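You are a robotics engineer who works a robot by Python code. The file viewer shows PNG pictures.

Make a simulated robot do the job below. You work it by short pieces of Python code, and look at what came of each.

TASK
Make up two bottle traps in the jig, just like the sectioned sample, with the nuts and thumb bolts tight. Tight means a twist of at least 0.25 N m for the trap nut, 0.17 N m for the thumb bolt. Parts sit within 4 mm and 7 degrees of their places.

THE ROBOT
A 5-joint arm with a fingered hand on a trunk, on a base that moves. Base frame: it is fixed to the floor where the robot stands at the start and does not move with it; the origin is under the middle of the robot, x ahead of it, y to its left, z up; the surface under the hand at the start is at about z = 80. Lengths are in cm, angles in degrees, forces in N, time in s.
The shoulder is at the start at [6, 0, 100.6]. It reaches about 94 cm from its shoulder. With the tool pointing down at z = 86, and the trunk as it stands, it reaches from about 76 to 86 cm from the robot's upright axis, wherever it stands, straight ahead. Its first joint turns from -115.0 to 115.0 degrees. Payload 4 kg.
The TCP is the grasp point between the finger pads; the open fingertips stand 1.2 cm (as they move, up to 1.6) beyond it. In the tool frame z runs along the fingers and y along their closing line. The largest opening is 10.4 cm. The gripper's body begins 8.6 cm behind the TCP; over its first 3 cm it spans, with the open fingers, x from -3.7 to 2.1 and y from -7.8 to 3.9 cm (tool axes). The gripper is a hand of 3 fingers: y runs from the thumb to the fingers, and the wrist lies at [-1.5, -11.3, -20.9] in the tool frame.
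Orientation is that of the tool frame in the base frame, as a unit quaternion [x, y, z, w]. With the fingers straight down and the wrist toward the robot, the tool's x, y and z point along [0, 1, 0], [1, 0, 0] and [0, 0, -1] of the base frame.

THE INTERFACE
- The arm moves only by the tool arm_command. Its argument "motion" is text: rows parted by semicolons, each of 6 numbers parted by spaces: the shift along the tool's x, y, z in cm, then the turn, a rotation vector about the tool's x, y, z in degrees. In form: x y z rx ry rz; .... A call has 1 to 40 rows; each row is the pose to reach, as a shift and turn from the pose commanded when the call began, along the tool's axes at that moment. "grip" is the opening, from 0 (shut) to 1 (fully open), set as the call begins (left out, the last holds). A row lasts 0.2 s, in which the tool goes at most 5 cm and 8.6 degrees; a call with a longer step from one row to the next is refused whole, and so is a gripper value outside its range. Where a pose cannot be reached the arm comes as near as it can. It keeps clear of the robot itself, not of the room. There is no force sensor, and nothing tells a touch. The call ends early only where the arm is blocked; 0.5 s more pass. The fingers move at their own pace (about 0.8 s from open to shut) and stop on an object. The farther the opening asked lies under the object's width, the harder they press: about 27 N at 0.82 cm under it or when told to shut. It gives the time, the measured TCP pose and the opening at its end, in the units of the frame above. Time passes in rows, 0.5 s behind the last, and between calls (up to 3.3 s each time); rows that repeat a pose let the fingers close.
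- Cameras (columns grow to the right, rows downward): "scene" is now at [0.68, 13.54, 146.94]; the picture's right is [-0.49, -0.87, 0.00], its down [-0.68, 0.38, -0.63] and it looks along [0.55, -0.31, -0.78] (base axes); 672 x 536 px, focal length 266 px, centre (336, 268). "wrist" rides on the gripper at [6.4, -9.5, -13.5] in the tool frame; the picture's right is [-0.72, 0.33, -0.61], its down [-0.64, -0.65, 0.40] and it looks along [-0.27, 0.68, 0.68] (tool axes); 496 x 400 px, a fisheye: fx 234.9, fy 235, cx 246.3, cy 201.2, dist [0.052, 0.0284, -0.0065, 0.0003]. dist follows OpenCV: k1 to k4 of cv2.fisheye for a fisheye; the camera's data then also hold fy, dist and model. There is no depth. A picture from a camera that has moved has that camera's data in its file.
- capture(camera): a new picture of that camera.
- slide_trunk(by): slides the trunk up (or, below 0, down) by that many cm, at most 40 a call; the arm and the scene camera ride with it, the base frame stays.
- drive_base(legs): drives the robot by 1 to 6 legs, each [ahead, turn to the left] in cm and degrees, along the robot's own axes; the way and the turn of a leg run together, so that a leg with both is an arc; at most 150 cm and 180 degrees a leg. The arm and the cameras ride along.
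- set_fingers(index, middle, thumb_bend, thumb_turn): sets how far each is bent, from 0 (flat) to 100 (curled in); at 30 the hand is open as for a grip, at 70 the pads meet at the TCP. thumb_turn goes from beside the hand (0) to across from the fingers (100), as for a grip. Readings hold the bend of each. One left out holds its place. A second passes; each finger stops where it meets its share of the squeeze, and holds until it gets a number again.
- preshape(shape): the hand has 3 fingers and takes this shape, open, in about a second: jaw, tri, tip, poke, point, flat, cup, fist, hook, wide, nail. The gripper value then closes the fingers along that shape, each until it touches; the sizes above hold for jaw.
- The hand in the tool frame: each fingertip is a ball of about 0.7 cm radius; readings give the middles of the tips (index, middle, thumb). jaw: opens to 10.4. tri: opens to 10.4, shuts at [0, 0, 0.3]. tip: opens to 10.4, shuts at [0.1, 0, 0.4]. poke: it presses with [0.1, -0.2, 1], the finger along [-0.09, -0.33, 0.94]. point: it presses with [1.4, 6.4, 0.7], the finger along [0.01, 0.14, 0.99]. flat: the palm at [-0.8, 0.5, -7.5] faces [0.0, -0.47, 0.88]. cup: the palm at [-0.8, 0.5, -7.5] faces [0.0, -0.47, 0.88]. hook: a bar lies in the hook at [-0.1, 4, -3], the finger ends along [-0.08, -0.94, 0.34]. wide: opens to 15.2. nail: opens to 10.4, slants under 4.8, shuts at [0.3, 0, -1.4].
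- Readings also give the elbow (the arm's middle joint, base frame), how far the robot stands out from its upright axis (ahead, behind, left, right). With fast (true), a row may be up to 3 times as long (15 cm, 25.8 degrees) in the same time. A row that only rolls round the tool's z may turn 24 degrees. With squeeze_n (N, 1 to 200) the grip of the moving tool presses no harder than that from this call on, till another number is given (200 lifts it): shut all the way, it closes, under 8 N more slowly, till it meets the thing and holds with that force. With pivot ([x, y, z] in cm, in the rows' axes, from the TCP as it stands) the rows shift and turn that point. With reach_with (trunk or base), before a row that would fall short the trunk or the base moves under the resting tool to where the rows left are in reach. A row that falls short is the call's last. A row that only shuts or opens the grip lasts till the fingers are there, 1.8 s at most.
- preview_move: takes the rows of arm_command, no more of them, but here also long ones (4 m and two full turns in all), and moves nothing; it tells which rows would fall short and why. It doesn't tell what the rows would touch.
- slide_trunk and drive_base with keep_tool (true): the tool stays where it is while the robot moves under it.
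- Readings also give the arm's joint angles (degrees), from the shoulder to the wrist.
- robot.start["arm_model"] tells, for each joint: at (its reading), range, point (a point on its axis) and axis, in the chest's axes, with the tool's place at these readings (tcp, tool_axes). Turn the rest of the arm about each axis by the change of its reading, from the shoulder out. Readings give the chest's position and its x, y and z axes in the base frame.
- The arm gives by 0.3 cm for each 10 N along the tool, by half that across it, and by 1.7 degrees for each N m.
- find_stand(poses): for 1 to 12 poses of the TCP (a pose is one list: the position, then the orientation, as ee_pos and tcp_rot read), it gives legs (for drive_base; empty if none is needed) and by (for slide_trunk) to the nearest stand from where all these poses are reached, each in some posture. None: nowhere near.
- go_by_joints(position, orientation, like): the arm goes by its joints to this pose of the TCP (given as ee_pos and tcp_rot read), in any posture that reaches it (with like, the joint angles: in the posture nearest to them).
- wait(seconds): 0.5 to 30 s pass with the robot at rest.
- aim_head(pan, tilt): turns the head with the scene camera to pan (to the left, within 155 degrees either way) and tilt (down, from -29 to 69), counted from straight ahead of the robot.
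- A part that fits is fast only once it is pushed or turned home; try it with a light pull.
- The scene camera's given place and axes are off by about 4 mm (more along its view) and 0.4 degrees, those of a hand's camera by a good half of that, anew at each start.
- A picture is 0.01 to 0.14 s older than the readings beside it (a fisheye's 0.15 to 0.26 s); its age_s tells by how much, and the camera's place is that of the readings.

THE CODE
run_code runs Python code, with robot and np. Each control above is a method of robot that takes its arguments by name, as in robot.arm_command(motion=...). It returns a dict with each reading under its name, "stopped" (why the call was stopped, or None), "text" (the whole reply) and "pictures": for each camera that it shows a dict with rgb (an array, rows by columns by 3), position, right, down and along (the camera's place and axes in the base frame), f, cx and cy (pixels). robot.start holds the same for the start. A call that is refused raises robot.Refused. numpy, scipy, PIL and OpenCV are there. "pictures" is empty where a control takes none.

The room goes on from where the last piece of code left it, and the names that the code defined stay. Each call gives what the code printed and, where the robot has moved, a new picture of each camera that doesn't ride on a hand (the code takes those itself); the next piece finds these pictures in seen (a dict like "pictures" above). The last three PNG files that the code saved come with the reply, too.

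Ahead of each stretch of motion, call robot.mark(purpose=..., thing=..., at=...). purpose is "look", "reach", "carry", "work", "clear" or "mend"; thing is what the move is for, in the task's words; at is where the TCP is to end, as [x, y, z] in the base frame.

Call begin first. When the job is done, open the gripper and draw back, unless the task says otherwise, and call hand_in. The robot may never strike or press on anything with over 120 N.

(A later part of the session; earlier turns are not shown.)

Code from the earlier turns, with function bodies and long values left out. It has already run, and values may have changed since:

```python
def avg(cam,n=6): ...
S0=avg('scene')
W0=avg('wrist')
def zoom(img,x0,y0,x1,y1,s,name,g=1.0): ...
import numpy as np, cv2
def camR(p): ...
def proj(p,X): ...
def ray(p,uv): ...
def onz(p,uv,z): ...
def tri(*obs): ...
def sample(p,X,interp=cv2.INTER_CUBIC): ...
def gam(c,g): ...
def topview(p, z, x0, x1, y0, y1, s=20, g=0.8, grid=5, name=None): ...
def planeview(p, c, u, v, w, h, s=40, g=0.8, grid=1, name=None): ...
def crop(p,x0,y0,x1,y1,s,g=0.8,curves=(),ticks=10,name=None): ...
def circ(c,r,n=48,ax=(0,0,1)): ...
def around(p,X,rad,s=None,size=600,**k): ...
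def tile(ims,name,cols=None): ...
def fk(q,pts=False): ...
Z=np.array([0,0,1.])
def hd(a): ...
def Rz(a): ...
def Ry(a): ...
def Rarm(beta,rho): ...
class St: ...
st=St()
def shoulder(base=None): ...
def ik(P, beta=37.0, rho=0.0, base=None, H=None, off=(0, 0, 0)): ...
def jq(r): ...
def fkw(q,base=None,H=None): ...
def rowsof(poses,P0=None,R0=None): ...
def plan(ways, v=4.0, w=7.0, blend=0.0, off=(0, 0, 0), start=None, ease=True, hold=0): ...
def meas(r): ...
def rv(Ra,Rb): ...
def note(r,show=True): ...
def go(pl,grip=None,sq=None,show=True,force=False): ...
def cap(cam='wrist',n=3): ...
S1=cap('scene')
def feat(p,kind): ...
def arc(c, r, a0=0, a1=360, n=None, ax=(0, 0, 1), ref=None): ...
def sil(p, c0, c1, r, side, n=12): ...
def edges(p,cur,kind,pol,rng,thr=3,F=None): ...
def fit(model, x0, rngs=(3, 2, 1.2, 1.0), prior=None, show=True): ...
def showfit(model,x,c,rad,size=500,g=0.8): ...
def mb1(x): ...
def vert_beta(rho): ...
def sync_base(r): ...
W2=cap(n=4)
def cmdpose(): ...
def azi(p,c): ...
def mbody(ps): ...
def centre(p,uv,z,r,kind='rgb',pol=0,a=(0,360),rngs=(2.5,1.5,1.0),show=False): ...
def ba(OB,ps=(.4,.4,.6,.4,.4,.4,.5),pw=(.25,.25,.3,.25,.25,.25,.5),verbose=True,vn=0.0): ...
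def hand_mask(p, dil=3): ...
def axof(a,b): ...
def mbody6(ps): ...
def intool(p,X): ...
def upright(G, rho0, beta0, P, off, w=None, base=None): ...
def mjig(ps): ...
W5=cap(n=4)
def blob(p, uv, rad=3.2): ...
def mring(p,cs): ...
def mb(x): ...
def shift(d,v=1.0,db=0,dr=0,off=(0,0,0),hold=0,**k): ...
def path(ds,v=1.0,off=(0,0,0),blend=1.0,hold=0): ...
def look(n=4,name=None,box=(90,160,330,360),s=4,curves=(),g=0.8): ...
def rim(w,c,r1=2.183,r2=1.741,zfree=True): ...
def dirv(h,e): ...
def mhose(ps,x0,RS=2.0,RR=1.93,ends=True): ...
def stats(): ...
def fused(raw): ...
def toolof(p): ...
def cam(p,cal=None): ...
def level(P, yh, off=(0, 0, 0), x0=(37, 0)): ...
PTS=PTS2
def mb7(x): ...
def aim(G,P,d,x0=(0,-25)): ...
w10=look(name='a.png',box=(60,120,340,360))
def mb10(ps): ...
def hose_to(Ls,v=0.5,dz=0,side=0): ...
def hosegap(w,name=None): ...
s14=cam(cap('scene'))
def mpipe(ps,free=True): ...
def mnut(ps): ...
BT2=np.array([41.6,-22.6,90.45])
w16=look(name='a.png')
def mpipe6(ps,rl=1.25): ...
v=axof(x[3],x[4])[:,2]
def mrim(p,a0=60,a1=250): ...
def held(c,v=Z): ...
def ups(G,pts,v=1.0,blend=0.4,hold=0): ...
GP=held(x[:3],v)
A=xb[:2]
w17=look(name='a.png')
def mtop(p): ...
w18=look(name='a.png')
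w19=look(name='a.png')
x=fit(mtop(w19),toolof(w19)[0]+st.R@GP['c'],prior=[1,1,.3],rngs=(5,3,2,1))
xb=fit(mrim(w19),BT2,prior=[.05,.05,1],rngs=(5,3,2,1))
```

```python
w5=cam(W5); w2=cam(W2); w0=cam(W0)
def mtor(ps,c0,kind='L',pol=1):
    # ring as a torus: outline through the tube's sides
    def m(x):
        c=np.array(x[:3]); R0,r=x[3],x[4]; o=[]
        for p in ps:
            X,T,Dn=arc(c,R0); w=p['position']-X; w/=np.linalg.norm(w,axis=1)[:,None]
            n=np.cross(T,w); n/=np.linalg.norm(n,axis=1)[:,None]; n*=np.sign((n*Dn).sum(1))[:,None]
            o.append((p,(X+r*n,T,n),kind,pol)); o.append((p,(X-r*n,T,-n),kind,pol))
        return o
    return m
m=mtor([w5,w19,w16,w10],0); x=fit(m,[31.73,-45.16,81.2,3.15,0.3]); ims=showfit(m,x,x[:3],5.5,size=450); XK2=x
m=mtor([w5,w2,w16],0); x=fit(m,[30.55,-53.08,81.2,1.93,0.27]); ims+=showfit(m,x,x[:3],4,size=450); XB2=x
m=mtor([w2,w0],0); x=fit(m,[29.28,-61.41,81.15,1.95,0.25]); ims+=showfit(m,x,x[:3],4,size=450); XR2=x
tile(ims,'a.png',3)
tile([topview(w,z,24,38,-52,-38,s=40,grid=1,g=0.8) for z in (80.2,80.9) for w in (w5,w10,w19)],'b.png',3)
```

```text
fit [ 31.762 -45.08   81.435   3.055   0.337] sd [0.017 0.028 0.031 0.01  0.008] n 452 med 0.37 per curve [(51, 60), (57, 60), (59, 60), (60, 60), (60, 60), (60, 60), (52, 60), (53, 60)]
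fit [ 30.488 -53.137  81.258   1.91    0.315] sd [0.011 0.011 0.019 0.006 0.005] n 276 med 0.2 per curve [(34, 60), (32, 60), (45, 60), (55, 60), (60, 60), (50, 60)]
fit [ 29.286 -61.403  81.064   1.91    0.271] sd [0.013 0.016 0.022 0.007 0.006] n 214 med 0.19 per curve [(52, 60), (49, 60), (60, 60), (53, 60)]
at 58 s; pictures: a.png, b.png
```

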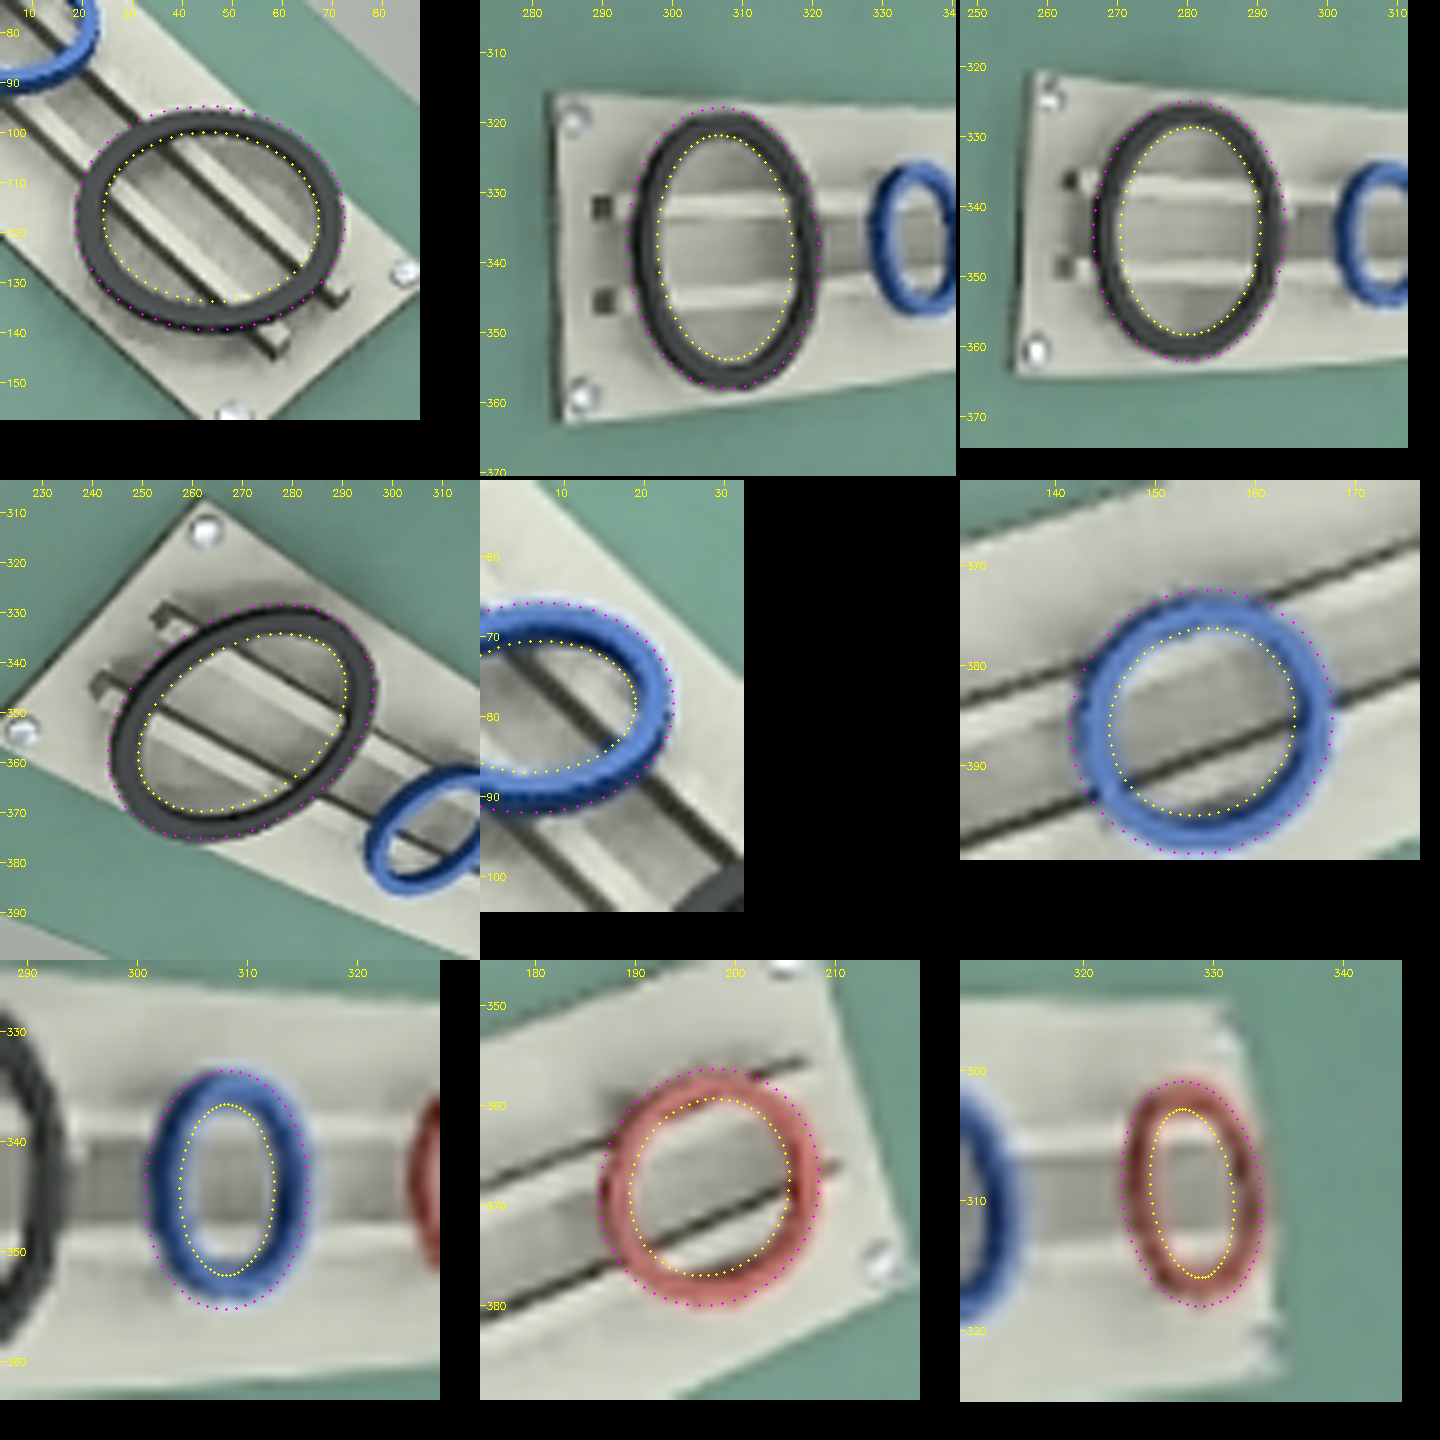

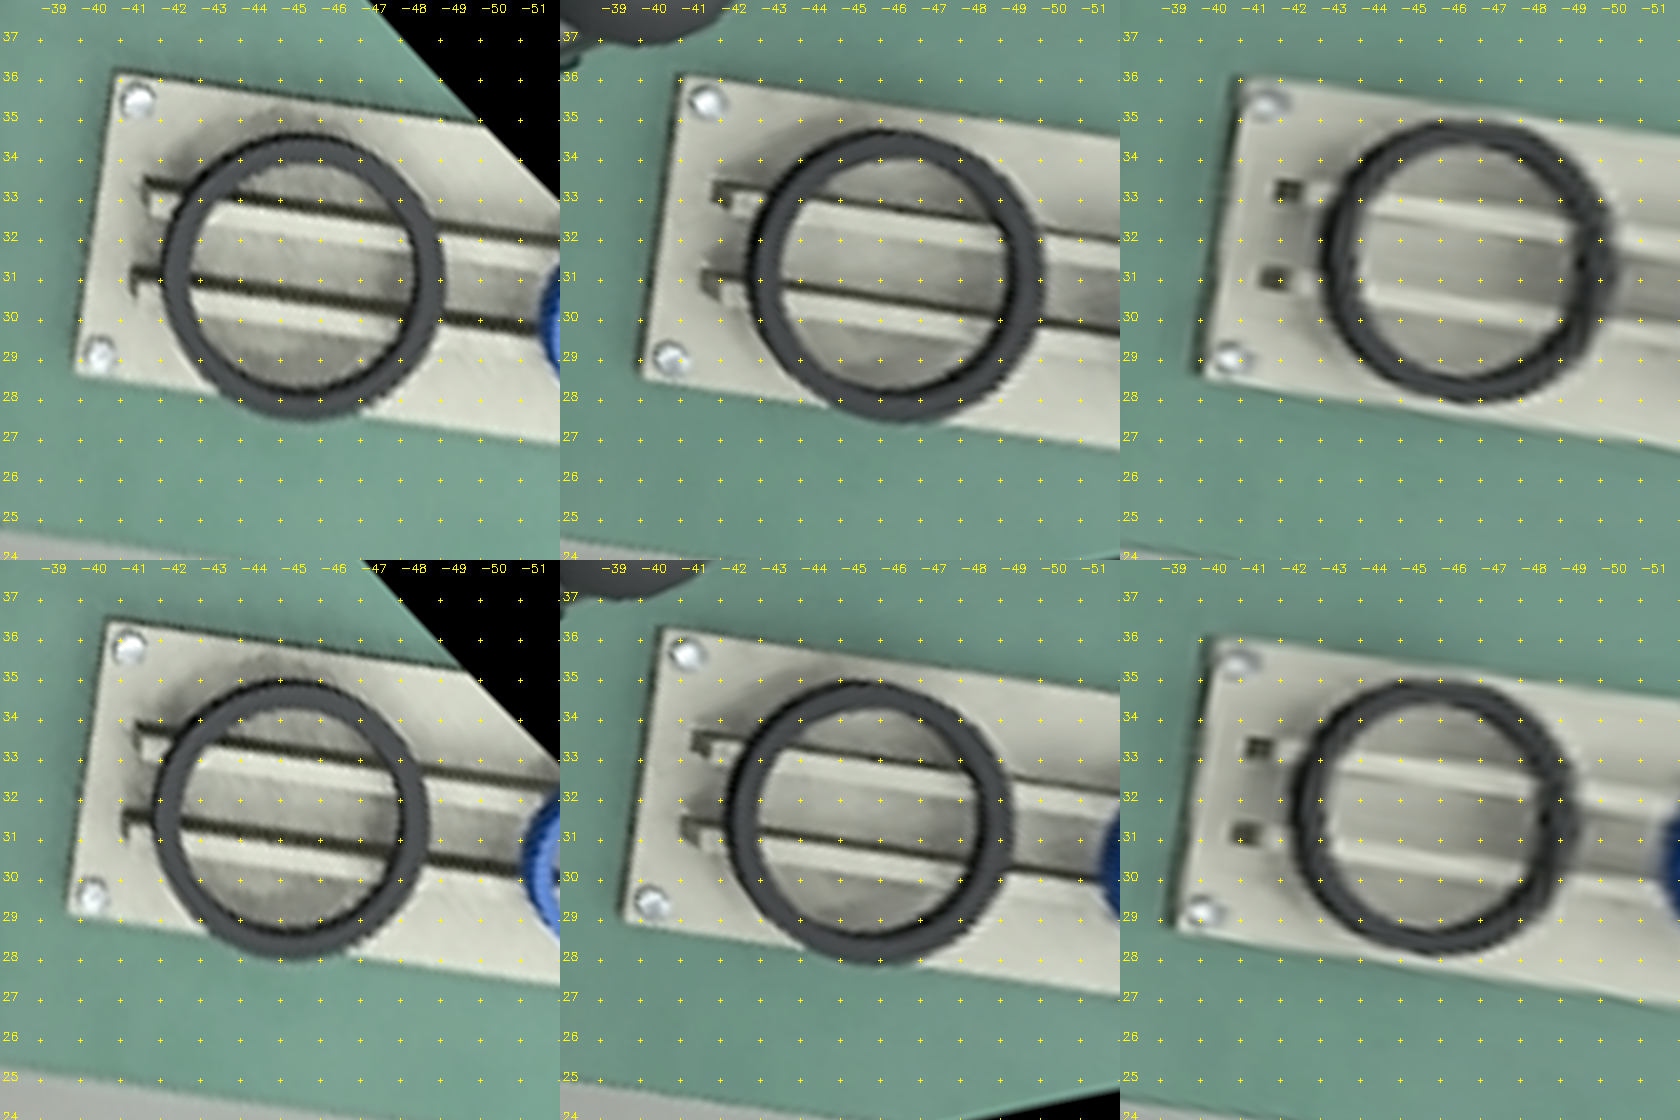

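```python
s1=cam(S1); s0=cam(S0)
a=crop(s1,420,260,540,370,5,g=0.7); b=crop(w5,130,0,330,220,3,g=0.6); c=crop(s0,100,380,260,460,4,g=0.7); d=crop(w0,0,330,160,400,4,g=0.6,ticks=20)
tile([a,b,c,d],'a.png',2)
print('feet right',onz(s1,[(441,349),(463,341)],0)); print('w5 feet',onz(w5,[(146,56),(160,69),(196,50)],0))
print('feet left',onz(s0,[(210,442),(241,430)],0))
```

```text
feet right [[ 23.869 -73.562   0.   ]
 [ 20.978 -89.297   0.   ]]
w5 feet [[-108.842  -69.738    0.   ]
 [-106.57   -55.083    0.   ]
 [-167.516  -46.256    0.   ]]
feet left [[41.372 58.668  0.   ]
 [39.008 44.582  0.   ]]
at 58 s; pictures: a.png
```

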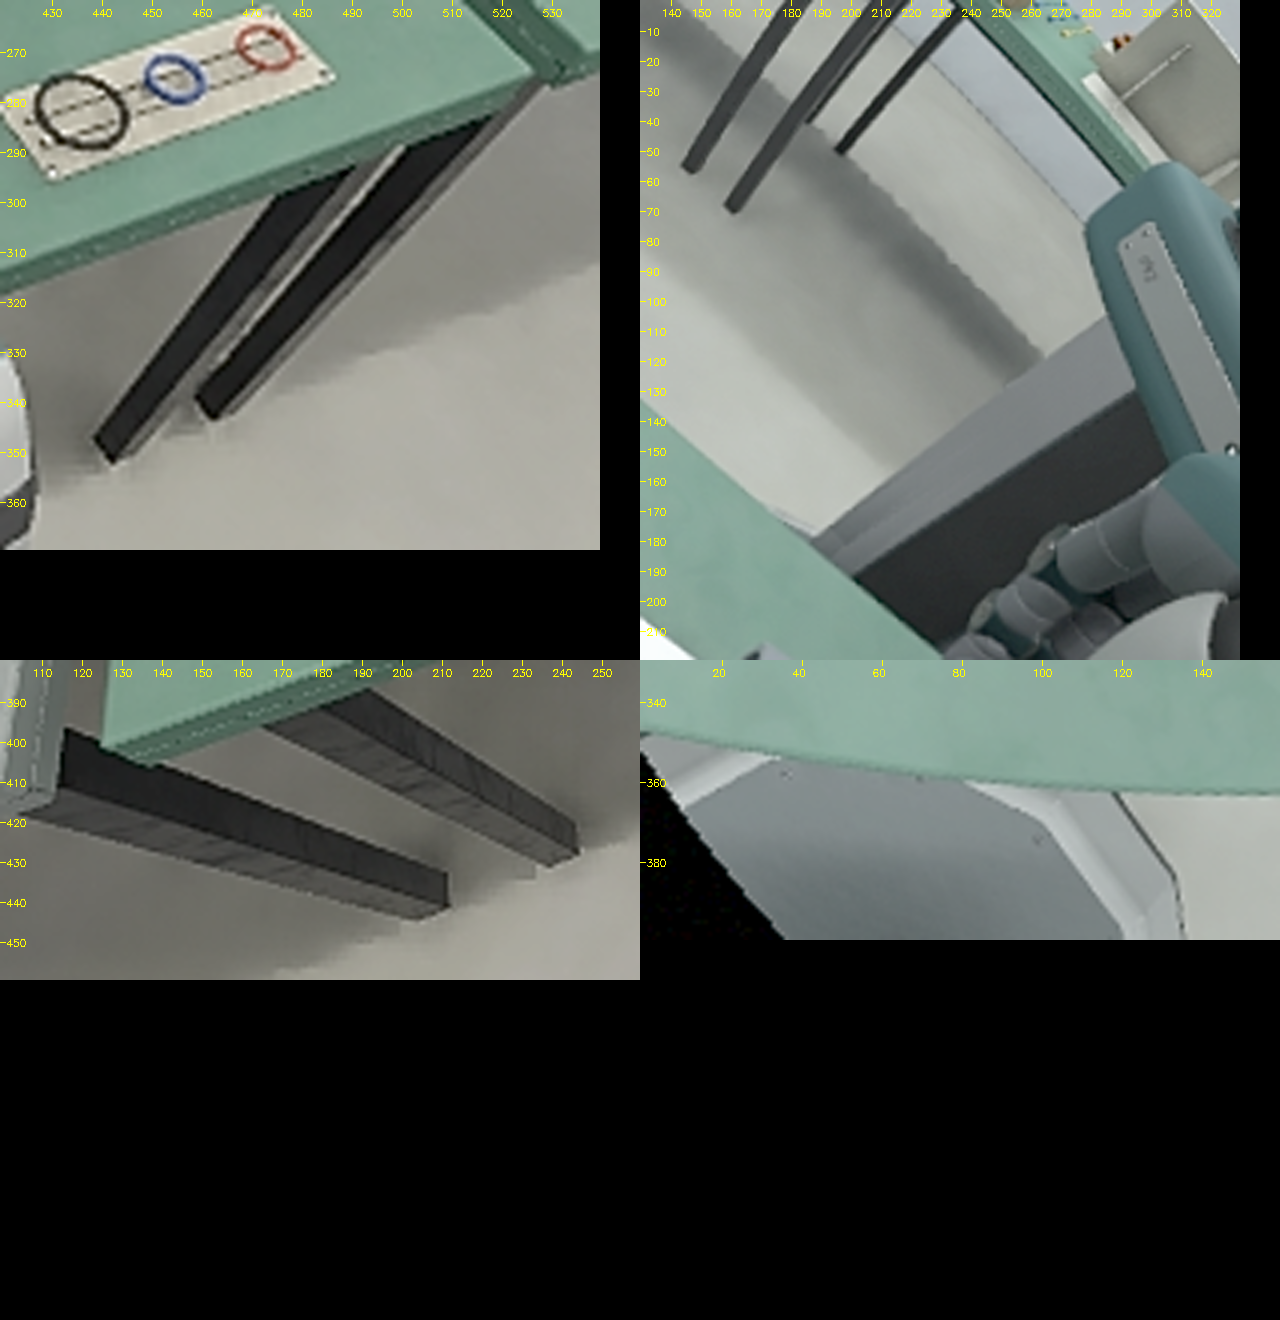

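```python
for z in (15,20,25,30,35):
    print(z,onz(w0,[(10,366),(35,354),(79,359),(100,370),(120,398),(118,362),(133,382),(136,398)],z)[:,:2].round(1).tolist())
s14r=s14
print(robot.find_stand(poses=[[85,-59,85,0.7071,0.7071,0,0]])['text'])
```

```text
15 [[15.4, 15.4], [19.7, 6.7], [17.7, -8.7], [13.3, -16.0], [1.8, -22.3], [15.7, -22.9], [7.3, -27.9], [0.8, -28.3]]
20 [[16.3, 14.2], [20.4, 5.9], [18.6, -8.7], [14.3, -15.7], [3.4, -21.6], [16.6, -22.2], [8.6, -27.0], [2.5, -27.4]]
25 [[17.3, 13.0], [21.1, 5.1], [19.4, -8.7], [15.4, -15.3], [5.0, -21.0], [17.5, -21.6], [10.0, -26.0], [4.1, -26.4]]
30 [[18.2, 11.8], [21.9, 4.3], [20.2, -8.8], [16.4, -15.0], [6.7, -20.3], [18.5, -20.9], [11.3, -25.1], [5.8, -25.5]]
35 [[19.2, 10.5], [22.6, 3.5], [21.1, -8.8], [17.5, -14.6], [8.3, -19.7], [19.4, -20.2], [12.7, -24.2], [7.5, -24.5]]
legs: None
by: None
at 58 s; pictures: scene
```

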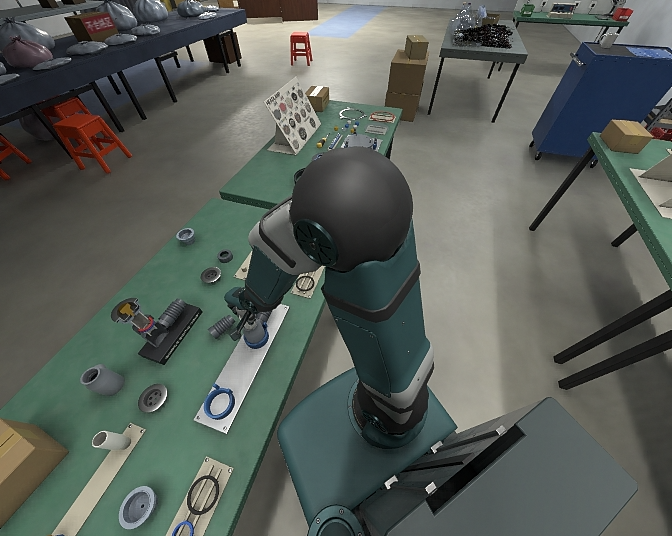

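```python
robot.mark(purpose='carry',thing='tailpipe',at=[41.6,-22.5,94.3])
go(shift((0,0,-0.6),v=0.4),show=False)
robot.mark(purpose='clear',thing='tailpipe',at=[41.6,-22.5,99])
go(shift((0,0,0)),grip=0.58,show=False); print(st.r['gripper_width'])
w20=look(); x=fit(mtop(w20),[41.6,-22.6,95.25],prior=[1,1,.05],rngs=(5,3,2,1))
def goal_base(sh,h): return np.r_[np.array(sh)-6*hd(h)[:2],h]
def legs_to(b,back=False):
    d=b[:2]-st.base[:2]; a=np.degrees(np.arctan2(d[1],d[0])); L=np.linalg.norm(d)
    if back: a+=180; L=-L
    w=lambda x:(x+180)%360-180
    return [[0,round(w(a-st.base[2]),1)],[round(L,1),0],[0,round(w(b[2]-a),1)]]
def carried(P,b):
    # where a point must be now, to be at P once the base stands at b
    loc=Rz(-b[2])@(np.asarray(P,float)-[b[0],b[1],0]); return Rz(st.base[2])@loc+[st.base[0],st.base[1],0]
RB=goal_base((-9.5,-47),14); T=carried([30.5,-53.1,90],RB); print(T,legs_to(RB))
robot.mark(purpose='reach',thing='blue seal ring',at=[30.5,-53.1,81.6])
c0=st.P.copy()
pl=plan([(c0[0],c0[1],99,37,0,2.5),(35,-33,99,37,0,4.5),(24,-42,94,37,0,4.5),(*T,37,0,4.5)],blend=4)
print([(k['P'].round(0).tolist(),k['q'][2].round(0)) for k in pl])
go(pl)
r=robot.drive_base(legs=legs_to(RB)); sync_base(r)
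w21=look(name='a.png',box=(0,60,400,400),s=3); s21=cam(cap('scene'))
```

```text
6.03
tool [ 41.57 -22.46  94.21] minus cmd [-0.05  0.02 -0.03] [0.04 0.05 0.02] tips [[0.56, 3.62, 0.32], [-1.02, 3.8, 0.43], [-0.04, -3.83, 0.36]]
fit [ 41.671 -22.746  95.241] sd [0.011 0.015 0.021] n 55 med 0.11 per curve [(40, 60), (12, 26)]
[ 15.404 -43.865  90.   ] [[0, np.float64(-56.9)], [np.float64(50.6), 0], [0, np.float64(122.0)]]
[([42.0, -22.0, 95.0], np.float64(142.0)), ([42.0, -22.0, 97.0], np.float64(141.0)), ([41.0, -24.0, 99.0], np.float64(140.0)), ([38.0, -28.0, 99.0], np.float64(140.0)), ([36.0, -31.0, 99.0], np.float64(140.0)), ([33.0, -35.0, 98.0], np.float64(140.0)), ([30.0, -37.0, 97.0], np.float64(141.0)), ([27.0, -40.0, 95.0], np.float64(141.0)), ([23.0, -42.0, 94.0], np.float64(141.0)), ([19.0, -43.0, 92.0], np.float64(142.0)), ([16.0, -44.0, 90.0], np.float64(143.0)), ([15.0, -44.0, 90.0], np.float64(143.0))]
t 62.6 stopped None ee [15.6, -43.68, 89.98] err [ 0.2   0.18 -0.02] rot err [ 0.2 -0.1  0.1] w 6.01 bend [47.0, 47.0, 47.0, 100.0] q [ 24.6  19.1 143.2 -19.    0.1] H 112.71
base [-16.02  -49.673  14.17 ] shoulder [-10.203 -48.205]
t 73.1 stopped None ee [29.62, -54.02, 89.81] err [-0.2   0.17 -0.19] rot err [0.  0.2 0.2] w 6.01 bend [47.0, 47.0, 47.0, 100.0] q [ 24.7  19.1 143.3 -19.3   0. ] H 112.68
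tool [ 29.61 -54.04  89.89] minus cmd [-0.21  0.15 -0.11] [0.03 0.13 0.12] tips [[0.56, 3.62, 0.32], [-1.1, 3.67, 0.5], [-0.03, -3.79, 0.33]]
at 73 s; pictures: scene, a.png
```

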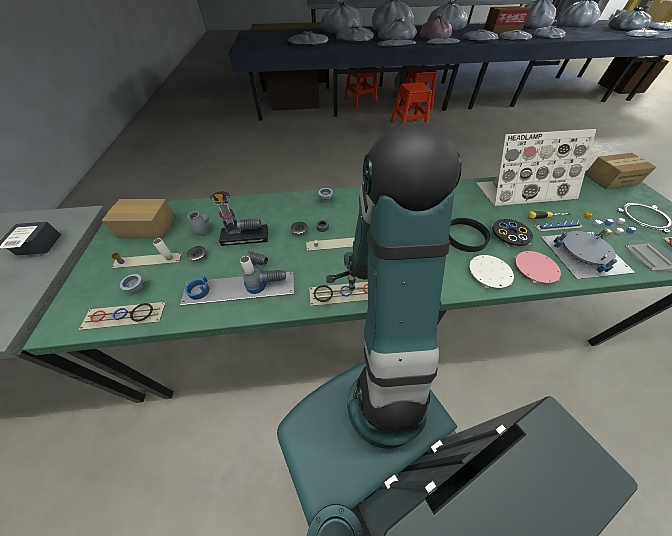

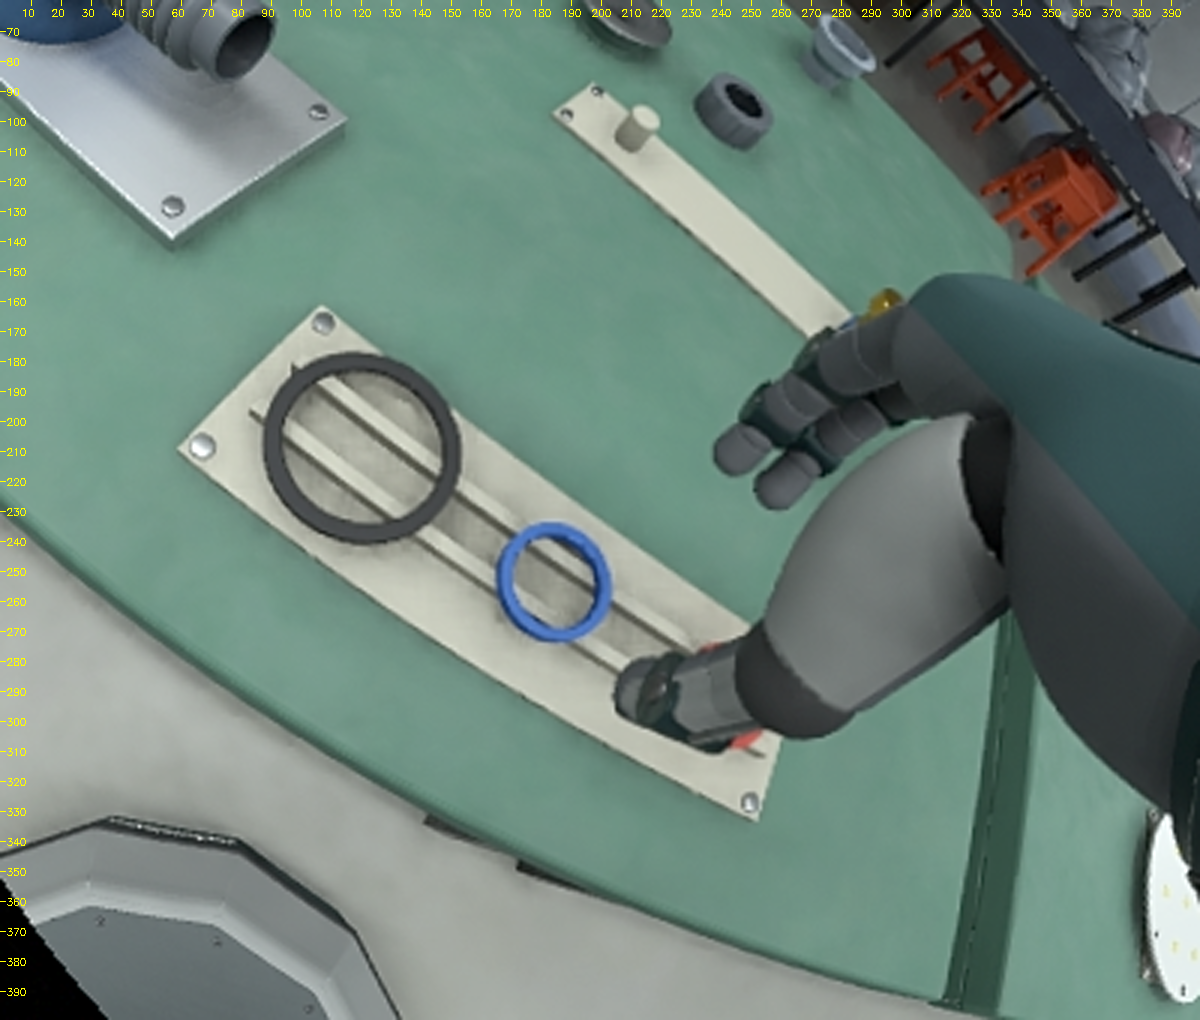

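```python
def resync():
    P,R,e=cmdpose(); print('resync',(P-st.P).round(2),rv(st.R,R).round(2),round(e,2)); st.P,st.R=P,R
resync()
def mwash(ps,kind='rgb',pol=0,tilt=False):
    # x: top centre, outer r, inner r, thickness (, tilt)
    def m(x):
        c=np.array(x[:3]); o=[]; v=axof(x[6],x[7])[:,2] if tilt else Z
        for p in ps:
            az=azi(p,c)
            o.append((p,arc(c,x[3],az-75,az+75,ax=v),kind,pol)); o.append((p,arc(c-v*x[5],x[3],az+105,az+255,ax=v),kind,pol))
            o.append((p,arc(c-v*x[5],x[4],az-65,az+65,ax=v),kind,-pol)); o.append((p,arc(c,x[4],az+115,az+245,ax=v),kind,-pol))
        return o
    return m
m=mwash([w21,w2,w5,w16],'L',1); xB=fit(m,[30.5,-53.1,81.5,2.17,1.65,0.5]); ims=showfit(m,xB,xB[:3],3.2,size=400)
m=mwash([w21,w5,w10,w16],'L',1); xK=fit(m,[31.75,-45.1,81.45,3.38,2.8,0.35]); ims+=showfit(m,xK,xK[:3],4.5,size=400)
tile(ims,'a.png',4)
for n,uv in (('r1',(107.3,167)),('r4',(67.2,208.3)),('r3',(249.7,327)),('jsB',(105.7,96.7)),('jsC',(57.3,128.3))): print(n,(proj(w21,PTS[n])-uv).round(1),PTS[n].round(2))
around(w21,xB[:3],3.2,size=700,name='b.png',g=0.7)
```

```text
resync [-0.17  0.15 -0.07] [0.   0.12 0.16] 0.14
fit [ 30.611 -52.953  81.654   2.151   1.63    0.388] sd [0.006 0.01  0.021 0.01  0.013 0.036] n 284 med 0.21 per curve [(23, 25), (24, 25), (15, 21), (21, 21), (10, 25), (24, 25), (11, 21), (14, 21), (15, 25), (15, 25), (13, 21), (11, 21), (25, 25), (25, 25), (21, 21), (17, 21)]
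fit [ 31.775 -45.029  81.523   3.385   2.753   0.314] sd [0.004 0.006 0.016 0.008 0.008 0.028] n 297 med 0.18 per curve [(24, 25), (25, 25), (21, 21), (21, 21), (24, 25), (25, 25), (21, 21), (17, 21), (3, 25), (11, 25), (4, 21), (9, 21), (25, 25), (25, 25), (21, 21), (21, 21)]
r1 [[1.3 0.8]] [ 35.56 -41.44  80.36]
r4 [[1.1 2.2]] [ 29.13 -40.58  80.18]
r3 [[1.  1.2]] [ 25.82 -64.24  80.18]
jsB [[1.3 1.3]] [ 43.78 -35.5   80.88]
jsC [[1.6 1.2]] [ 35.9  -34.39  80.88]
at 73 s; pictures: scene, a.png, b.png
```

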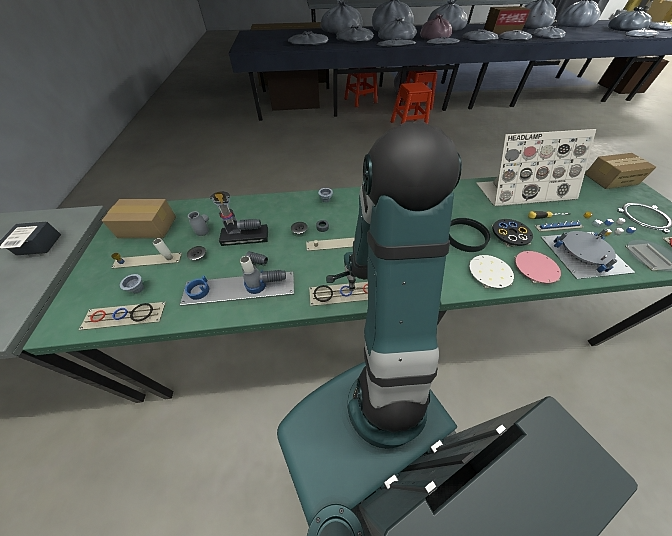

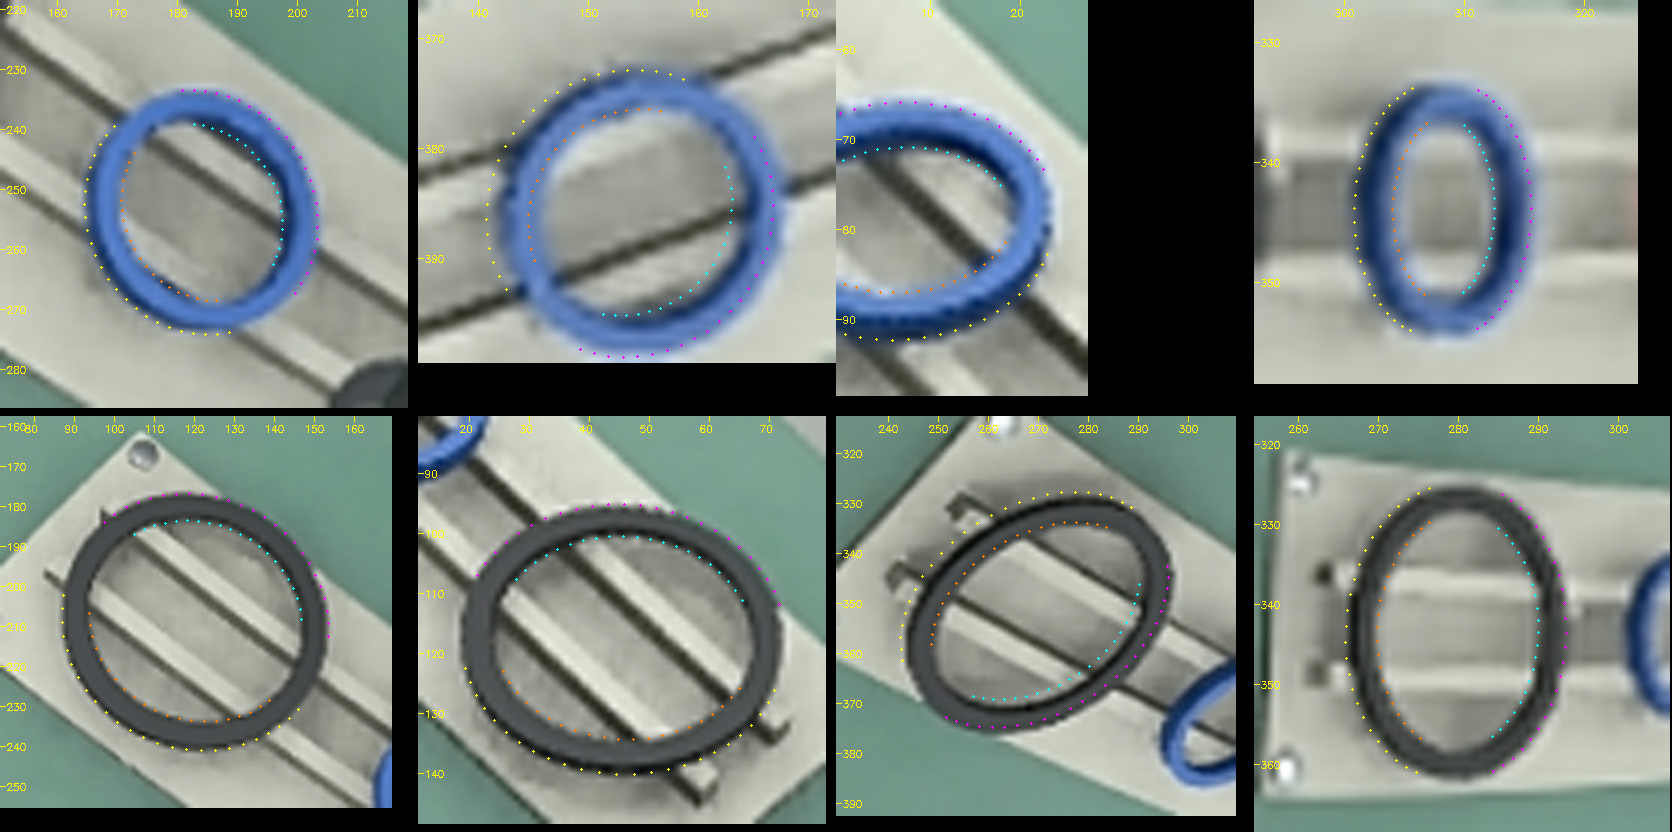

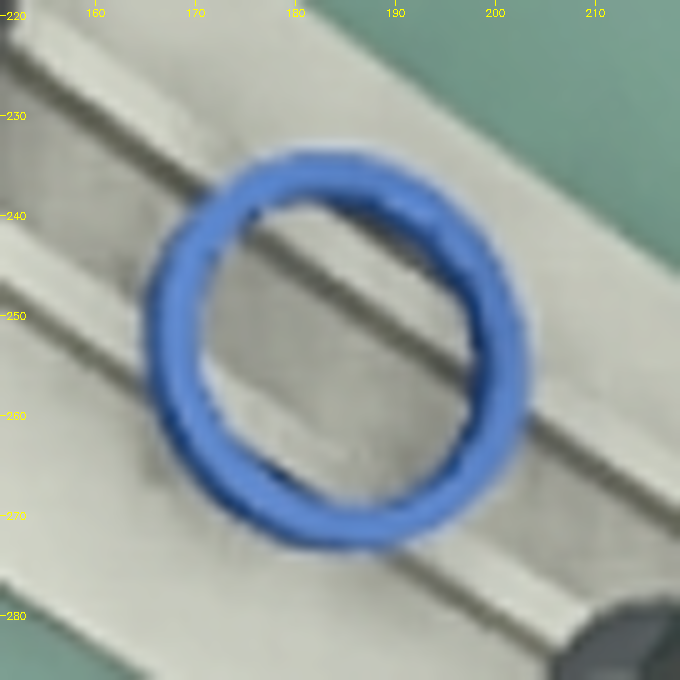

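```python
m=mwash([w21],'L',1); xB=fit(m,[30.6,-53.0,81.45,2.17,1.65,0.45],prior=[1,1,.001,.1,.1,.1])
sag=toolof(w21)[0]-st.P; print(sag)
OFFR=(-0.22,-0.25,0.37)
T=np.array([xB[0],xB[1],81.2])-sag*0.6
go(plan([(T[0],T[1],84,37,0,3),(*T,37,0,1.5)],off=OFFR,blend=2))
w22=look(name='a.png',box=(150,170,320,330),s=6)
m=mwash([w21,w22],'L',1); xB2=fit(m,xB); print(intool(w22,xB2[:3]))
m=mwash([w22],'L',1); xB3=fit(m,xB,prior=[1,1,.001,.1,.1,.1]); print(intool(w22,xB3[:3]))
```

```text
fit [ 30.708 -53.008  81.45    2.172   1.648   0.379] sd [0.013 0.011 0.001 0.01  0.018 0.062] n 89 med 0.17 per curve [(23, 25), (24, 25), (15, 21), (21, 21)]
[-0.039  0.002 -0.043]
t 74.7 stopped None ee [30.96, -52.82, 81.64] err [-0.05  0.01  0.04] rot err [ 0.1  0.2 -0.1] w 6.01 bend [47.0, 47.0, 47.0, 100.0] q [ 22.6  36.9 138.2 -31.9   0.2] H 112.68
tool [ 31.02 -52.81  81.57] minus cmd [ 0.    0.02 -0.03] [ 0.15  0.24 -0.14] tips [[0.56, 3.62, 0.32], [-1.1, 3.67, 0.5], [-0.03, -3.79, 0.33]]
fit [ 30.982 -53.215  80.793   2.236   1.699   0.381] sd [0.024 0.019 0.06  0.015 0.017 0.057] n 120 med 0.2 per curve [(23, 25), (24, 25), (14, 21), (21, 21), (7, 25), (7, 25), (11, 21), (13, 21)]
[-0.406  0.032  0.777]
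fit [ 30.563 -52.982  81.45    2.063   1.698   0.018] sd [0.014 0.01  0.001 0.011 0.015 0.036] n 51 med 0.11 per curve [(6, 25), (16, 25), (11, 21), (12, 21)]
[-0.237 -0.42   0.122]
at 75 s; pictures: scene, a.png
```

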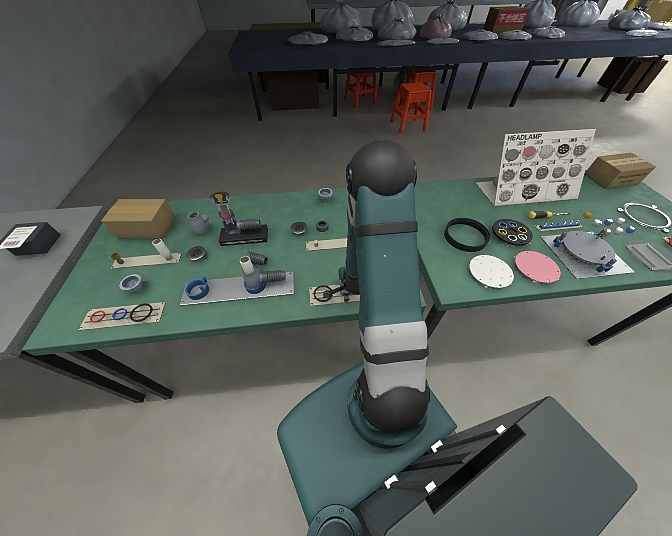

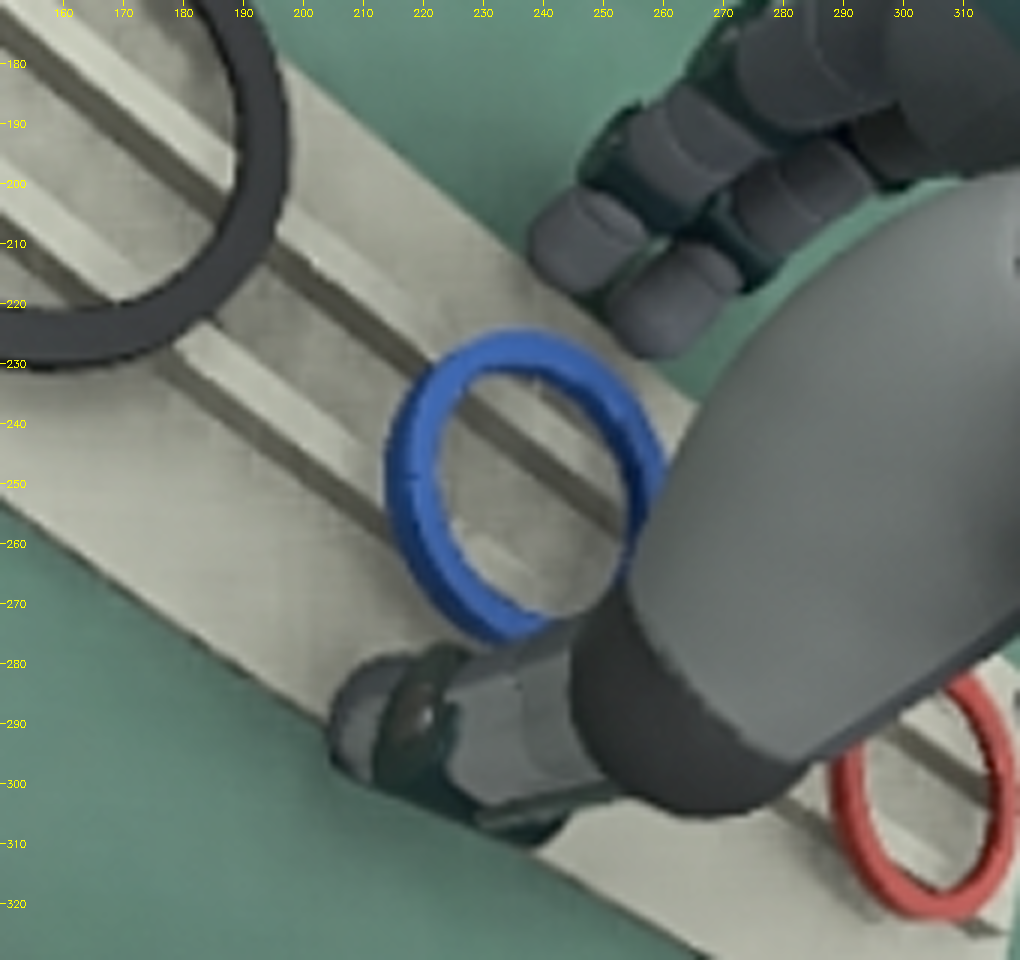

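```python
m=mwash([w21,w22],'br',-1); xB2=fit(m,xB); print(intool(w22,xB2[:3])); ims=showfit(m,xB2,xB2[:3],3.2,size=450)
m=mwash([w21,w22],'L',1); xK2=fit(m,[31.85,-45.05,81.4,3.38,2.78,.35]); ims+=showfit(m,xK2,xK2[:3],4.5,size=450)
m=mwash([w22],'br',-1); xB3=fit(m,xB,prior=[1,1,.001,.1,.1,.1]); print(intool(w22,xB3[:3]))
m=mwash([w21],'br',-1); xB3=fit(m,xB,prior=[1,1,.001,.1,.1,.1])
ims+=[around(w22,PTS['r1'],1.5,size=400),around(w22,PTS['r4'],1.5,size=400)]
tile(ims,'a.png',3)
for n,uv in (('r1',(107.3,167)),('r4',(67.2,208.3))):
    u2=blob(w22,proj(w22,PTS[n]+[0.05,0.15,0])[0]); u1=blob(w21,uv); print(n,u1,u2,tri((w21,u1),(w22,u2)))
```

```text
fit [ 30.405 -52.794  82.337   2.009   1.687   0.575] sd [0.016 0.013 0.035 0.011 0.011 0.038] n 142 med 0.18 per curve [(25, 25), (25, 25), (21, 21), (21, 21), (10, 25), (15, 25), (12, 21), (13, 21)]
[-0.073 -0.609 -0.764]
fit [ 31.39  -45.058  82.28    3.287   2.636   0.221] sd [0.028 0.007 0.053 0.013 0.013 0.041] n 152 med 0.22 per curve [(24, 25), (25, 25), (21, 21), (21, 21), (18, 25), (17, 25), (14, 21), (12, 21)]
fit [ 30.887 -53.35   81.45    2.167   1.767   0.591] sd [0.012 0.015 0.001 0.011 0.016 0.04 ] n 54 med 0.11 per curve [(10, 25), (15, 25), (8, 21), (15, 21)]
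[-0.552 -0.046  0.119]
fit [ 30.741 -53.038  81.45    2.132   1.716   0.358] sd [0.006 0.005 0.    0.005 0.007 0.027] n 98 med 0.1 per curve [(25, 25), (25, 25), (21, 21), (21, 21)]
r1 (np.float64(107.27728588571233), np.float64(167.31609123906864)) (np.float64(133.0491628747116), np.float64(132.34212670446374)) (array([ 35.31, -41.4 ,  80.7 ]), [array([0.3, 0.2]), array([-0.4, -0.2])])
r4 (np.float64(67.29039378480942), np.float64(207.6323644320787)) (np.float64(73.00275587761732), np.float64(182.91825250058514)) (array([ 29.81, -40.01,  78.76]), [array([-0.1, -0. ]), array([0.1, 0. ])])
at 75 s; pictures: a.png
```

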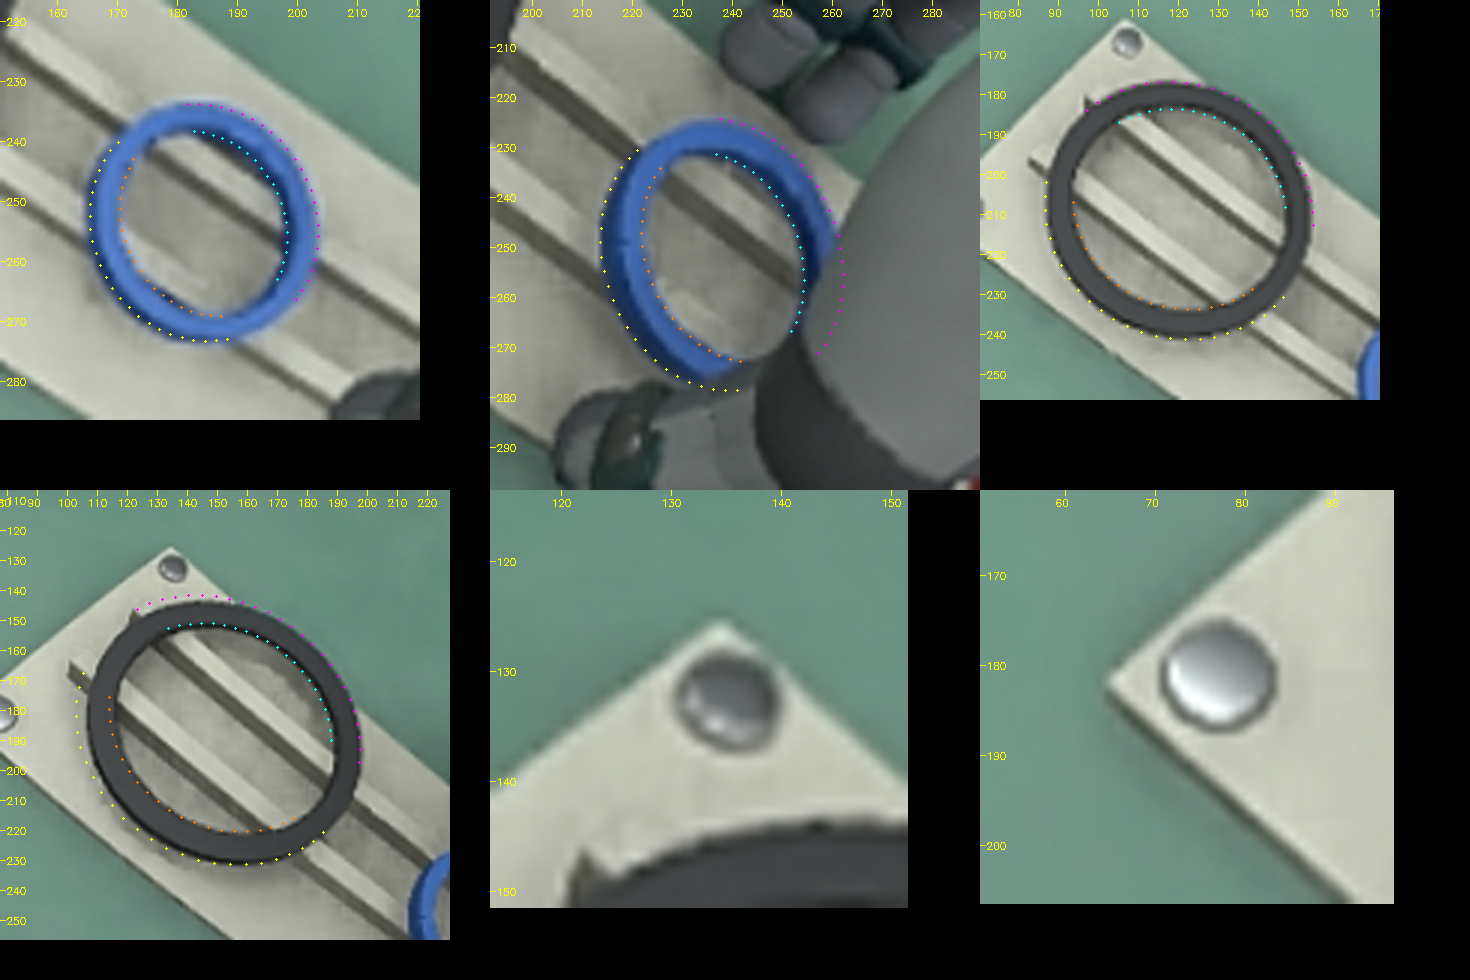

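```python
w22b=look()
a=w22['rgb'][110:240,60:200].mean(2).astype(np.float32); b=w22b['rgb'][110:240,60:200].mean(2).astype(np.float32); print(cv2.phaseCorrelate(a,b))
print(w22['raw']['position'],w22b['raw']['position'],w22['age_s'])
crop(w22b,0,0,496,400,3,ticks=20,name='a.png',curves=[np.array([PTS[n] for n in ('r1','r2','r3','r4','jsB','jsC','c1','c2')])])
```

```text
tool [ 31.02 -52.81  81.57] minus cmd [ 0.    0.02 -0.03] [ 0.15  0.24 -0.14] tips [[0.56, 3.62, 0.32], [-1.1, 3.67, 0.5], [-0.03, -3.79, 0.33]]
((0.001405984060852461, 0.4993963699904924), 0.9957679412247222)
[ 22.74 -45.05  95.13] [ 22.74 -45.05  95.13] 0.223
at 75 s; pictures: a.png
```

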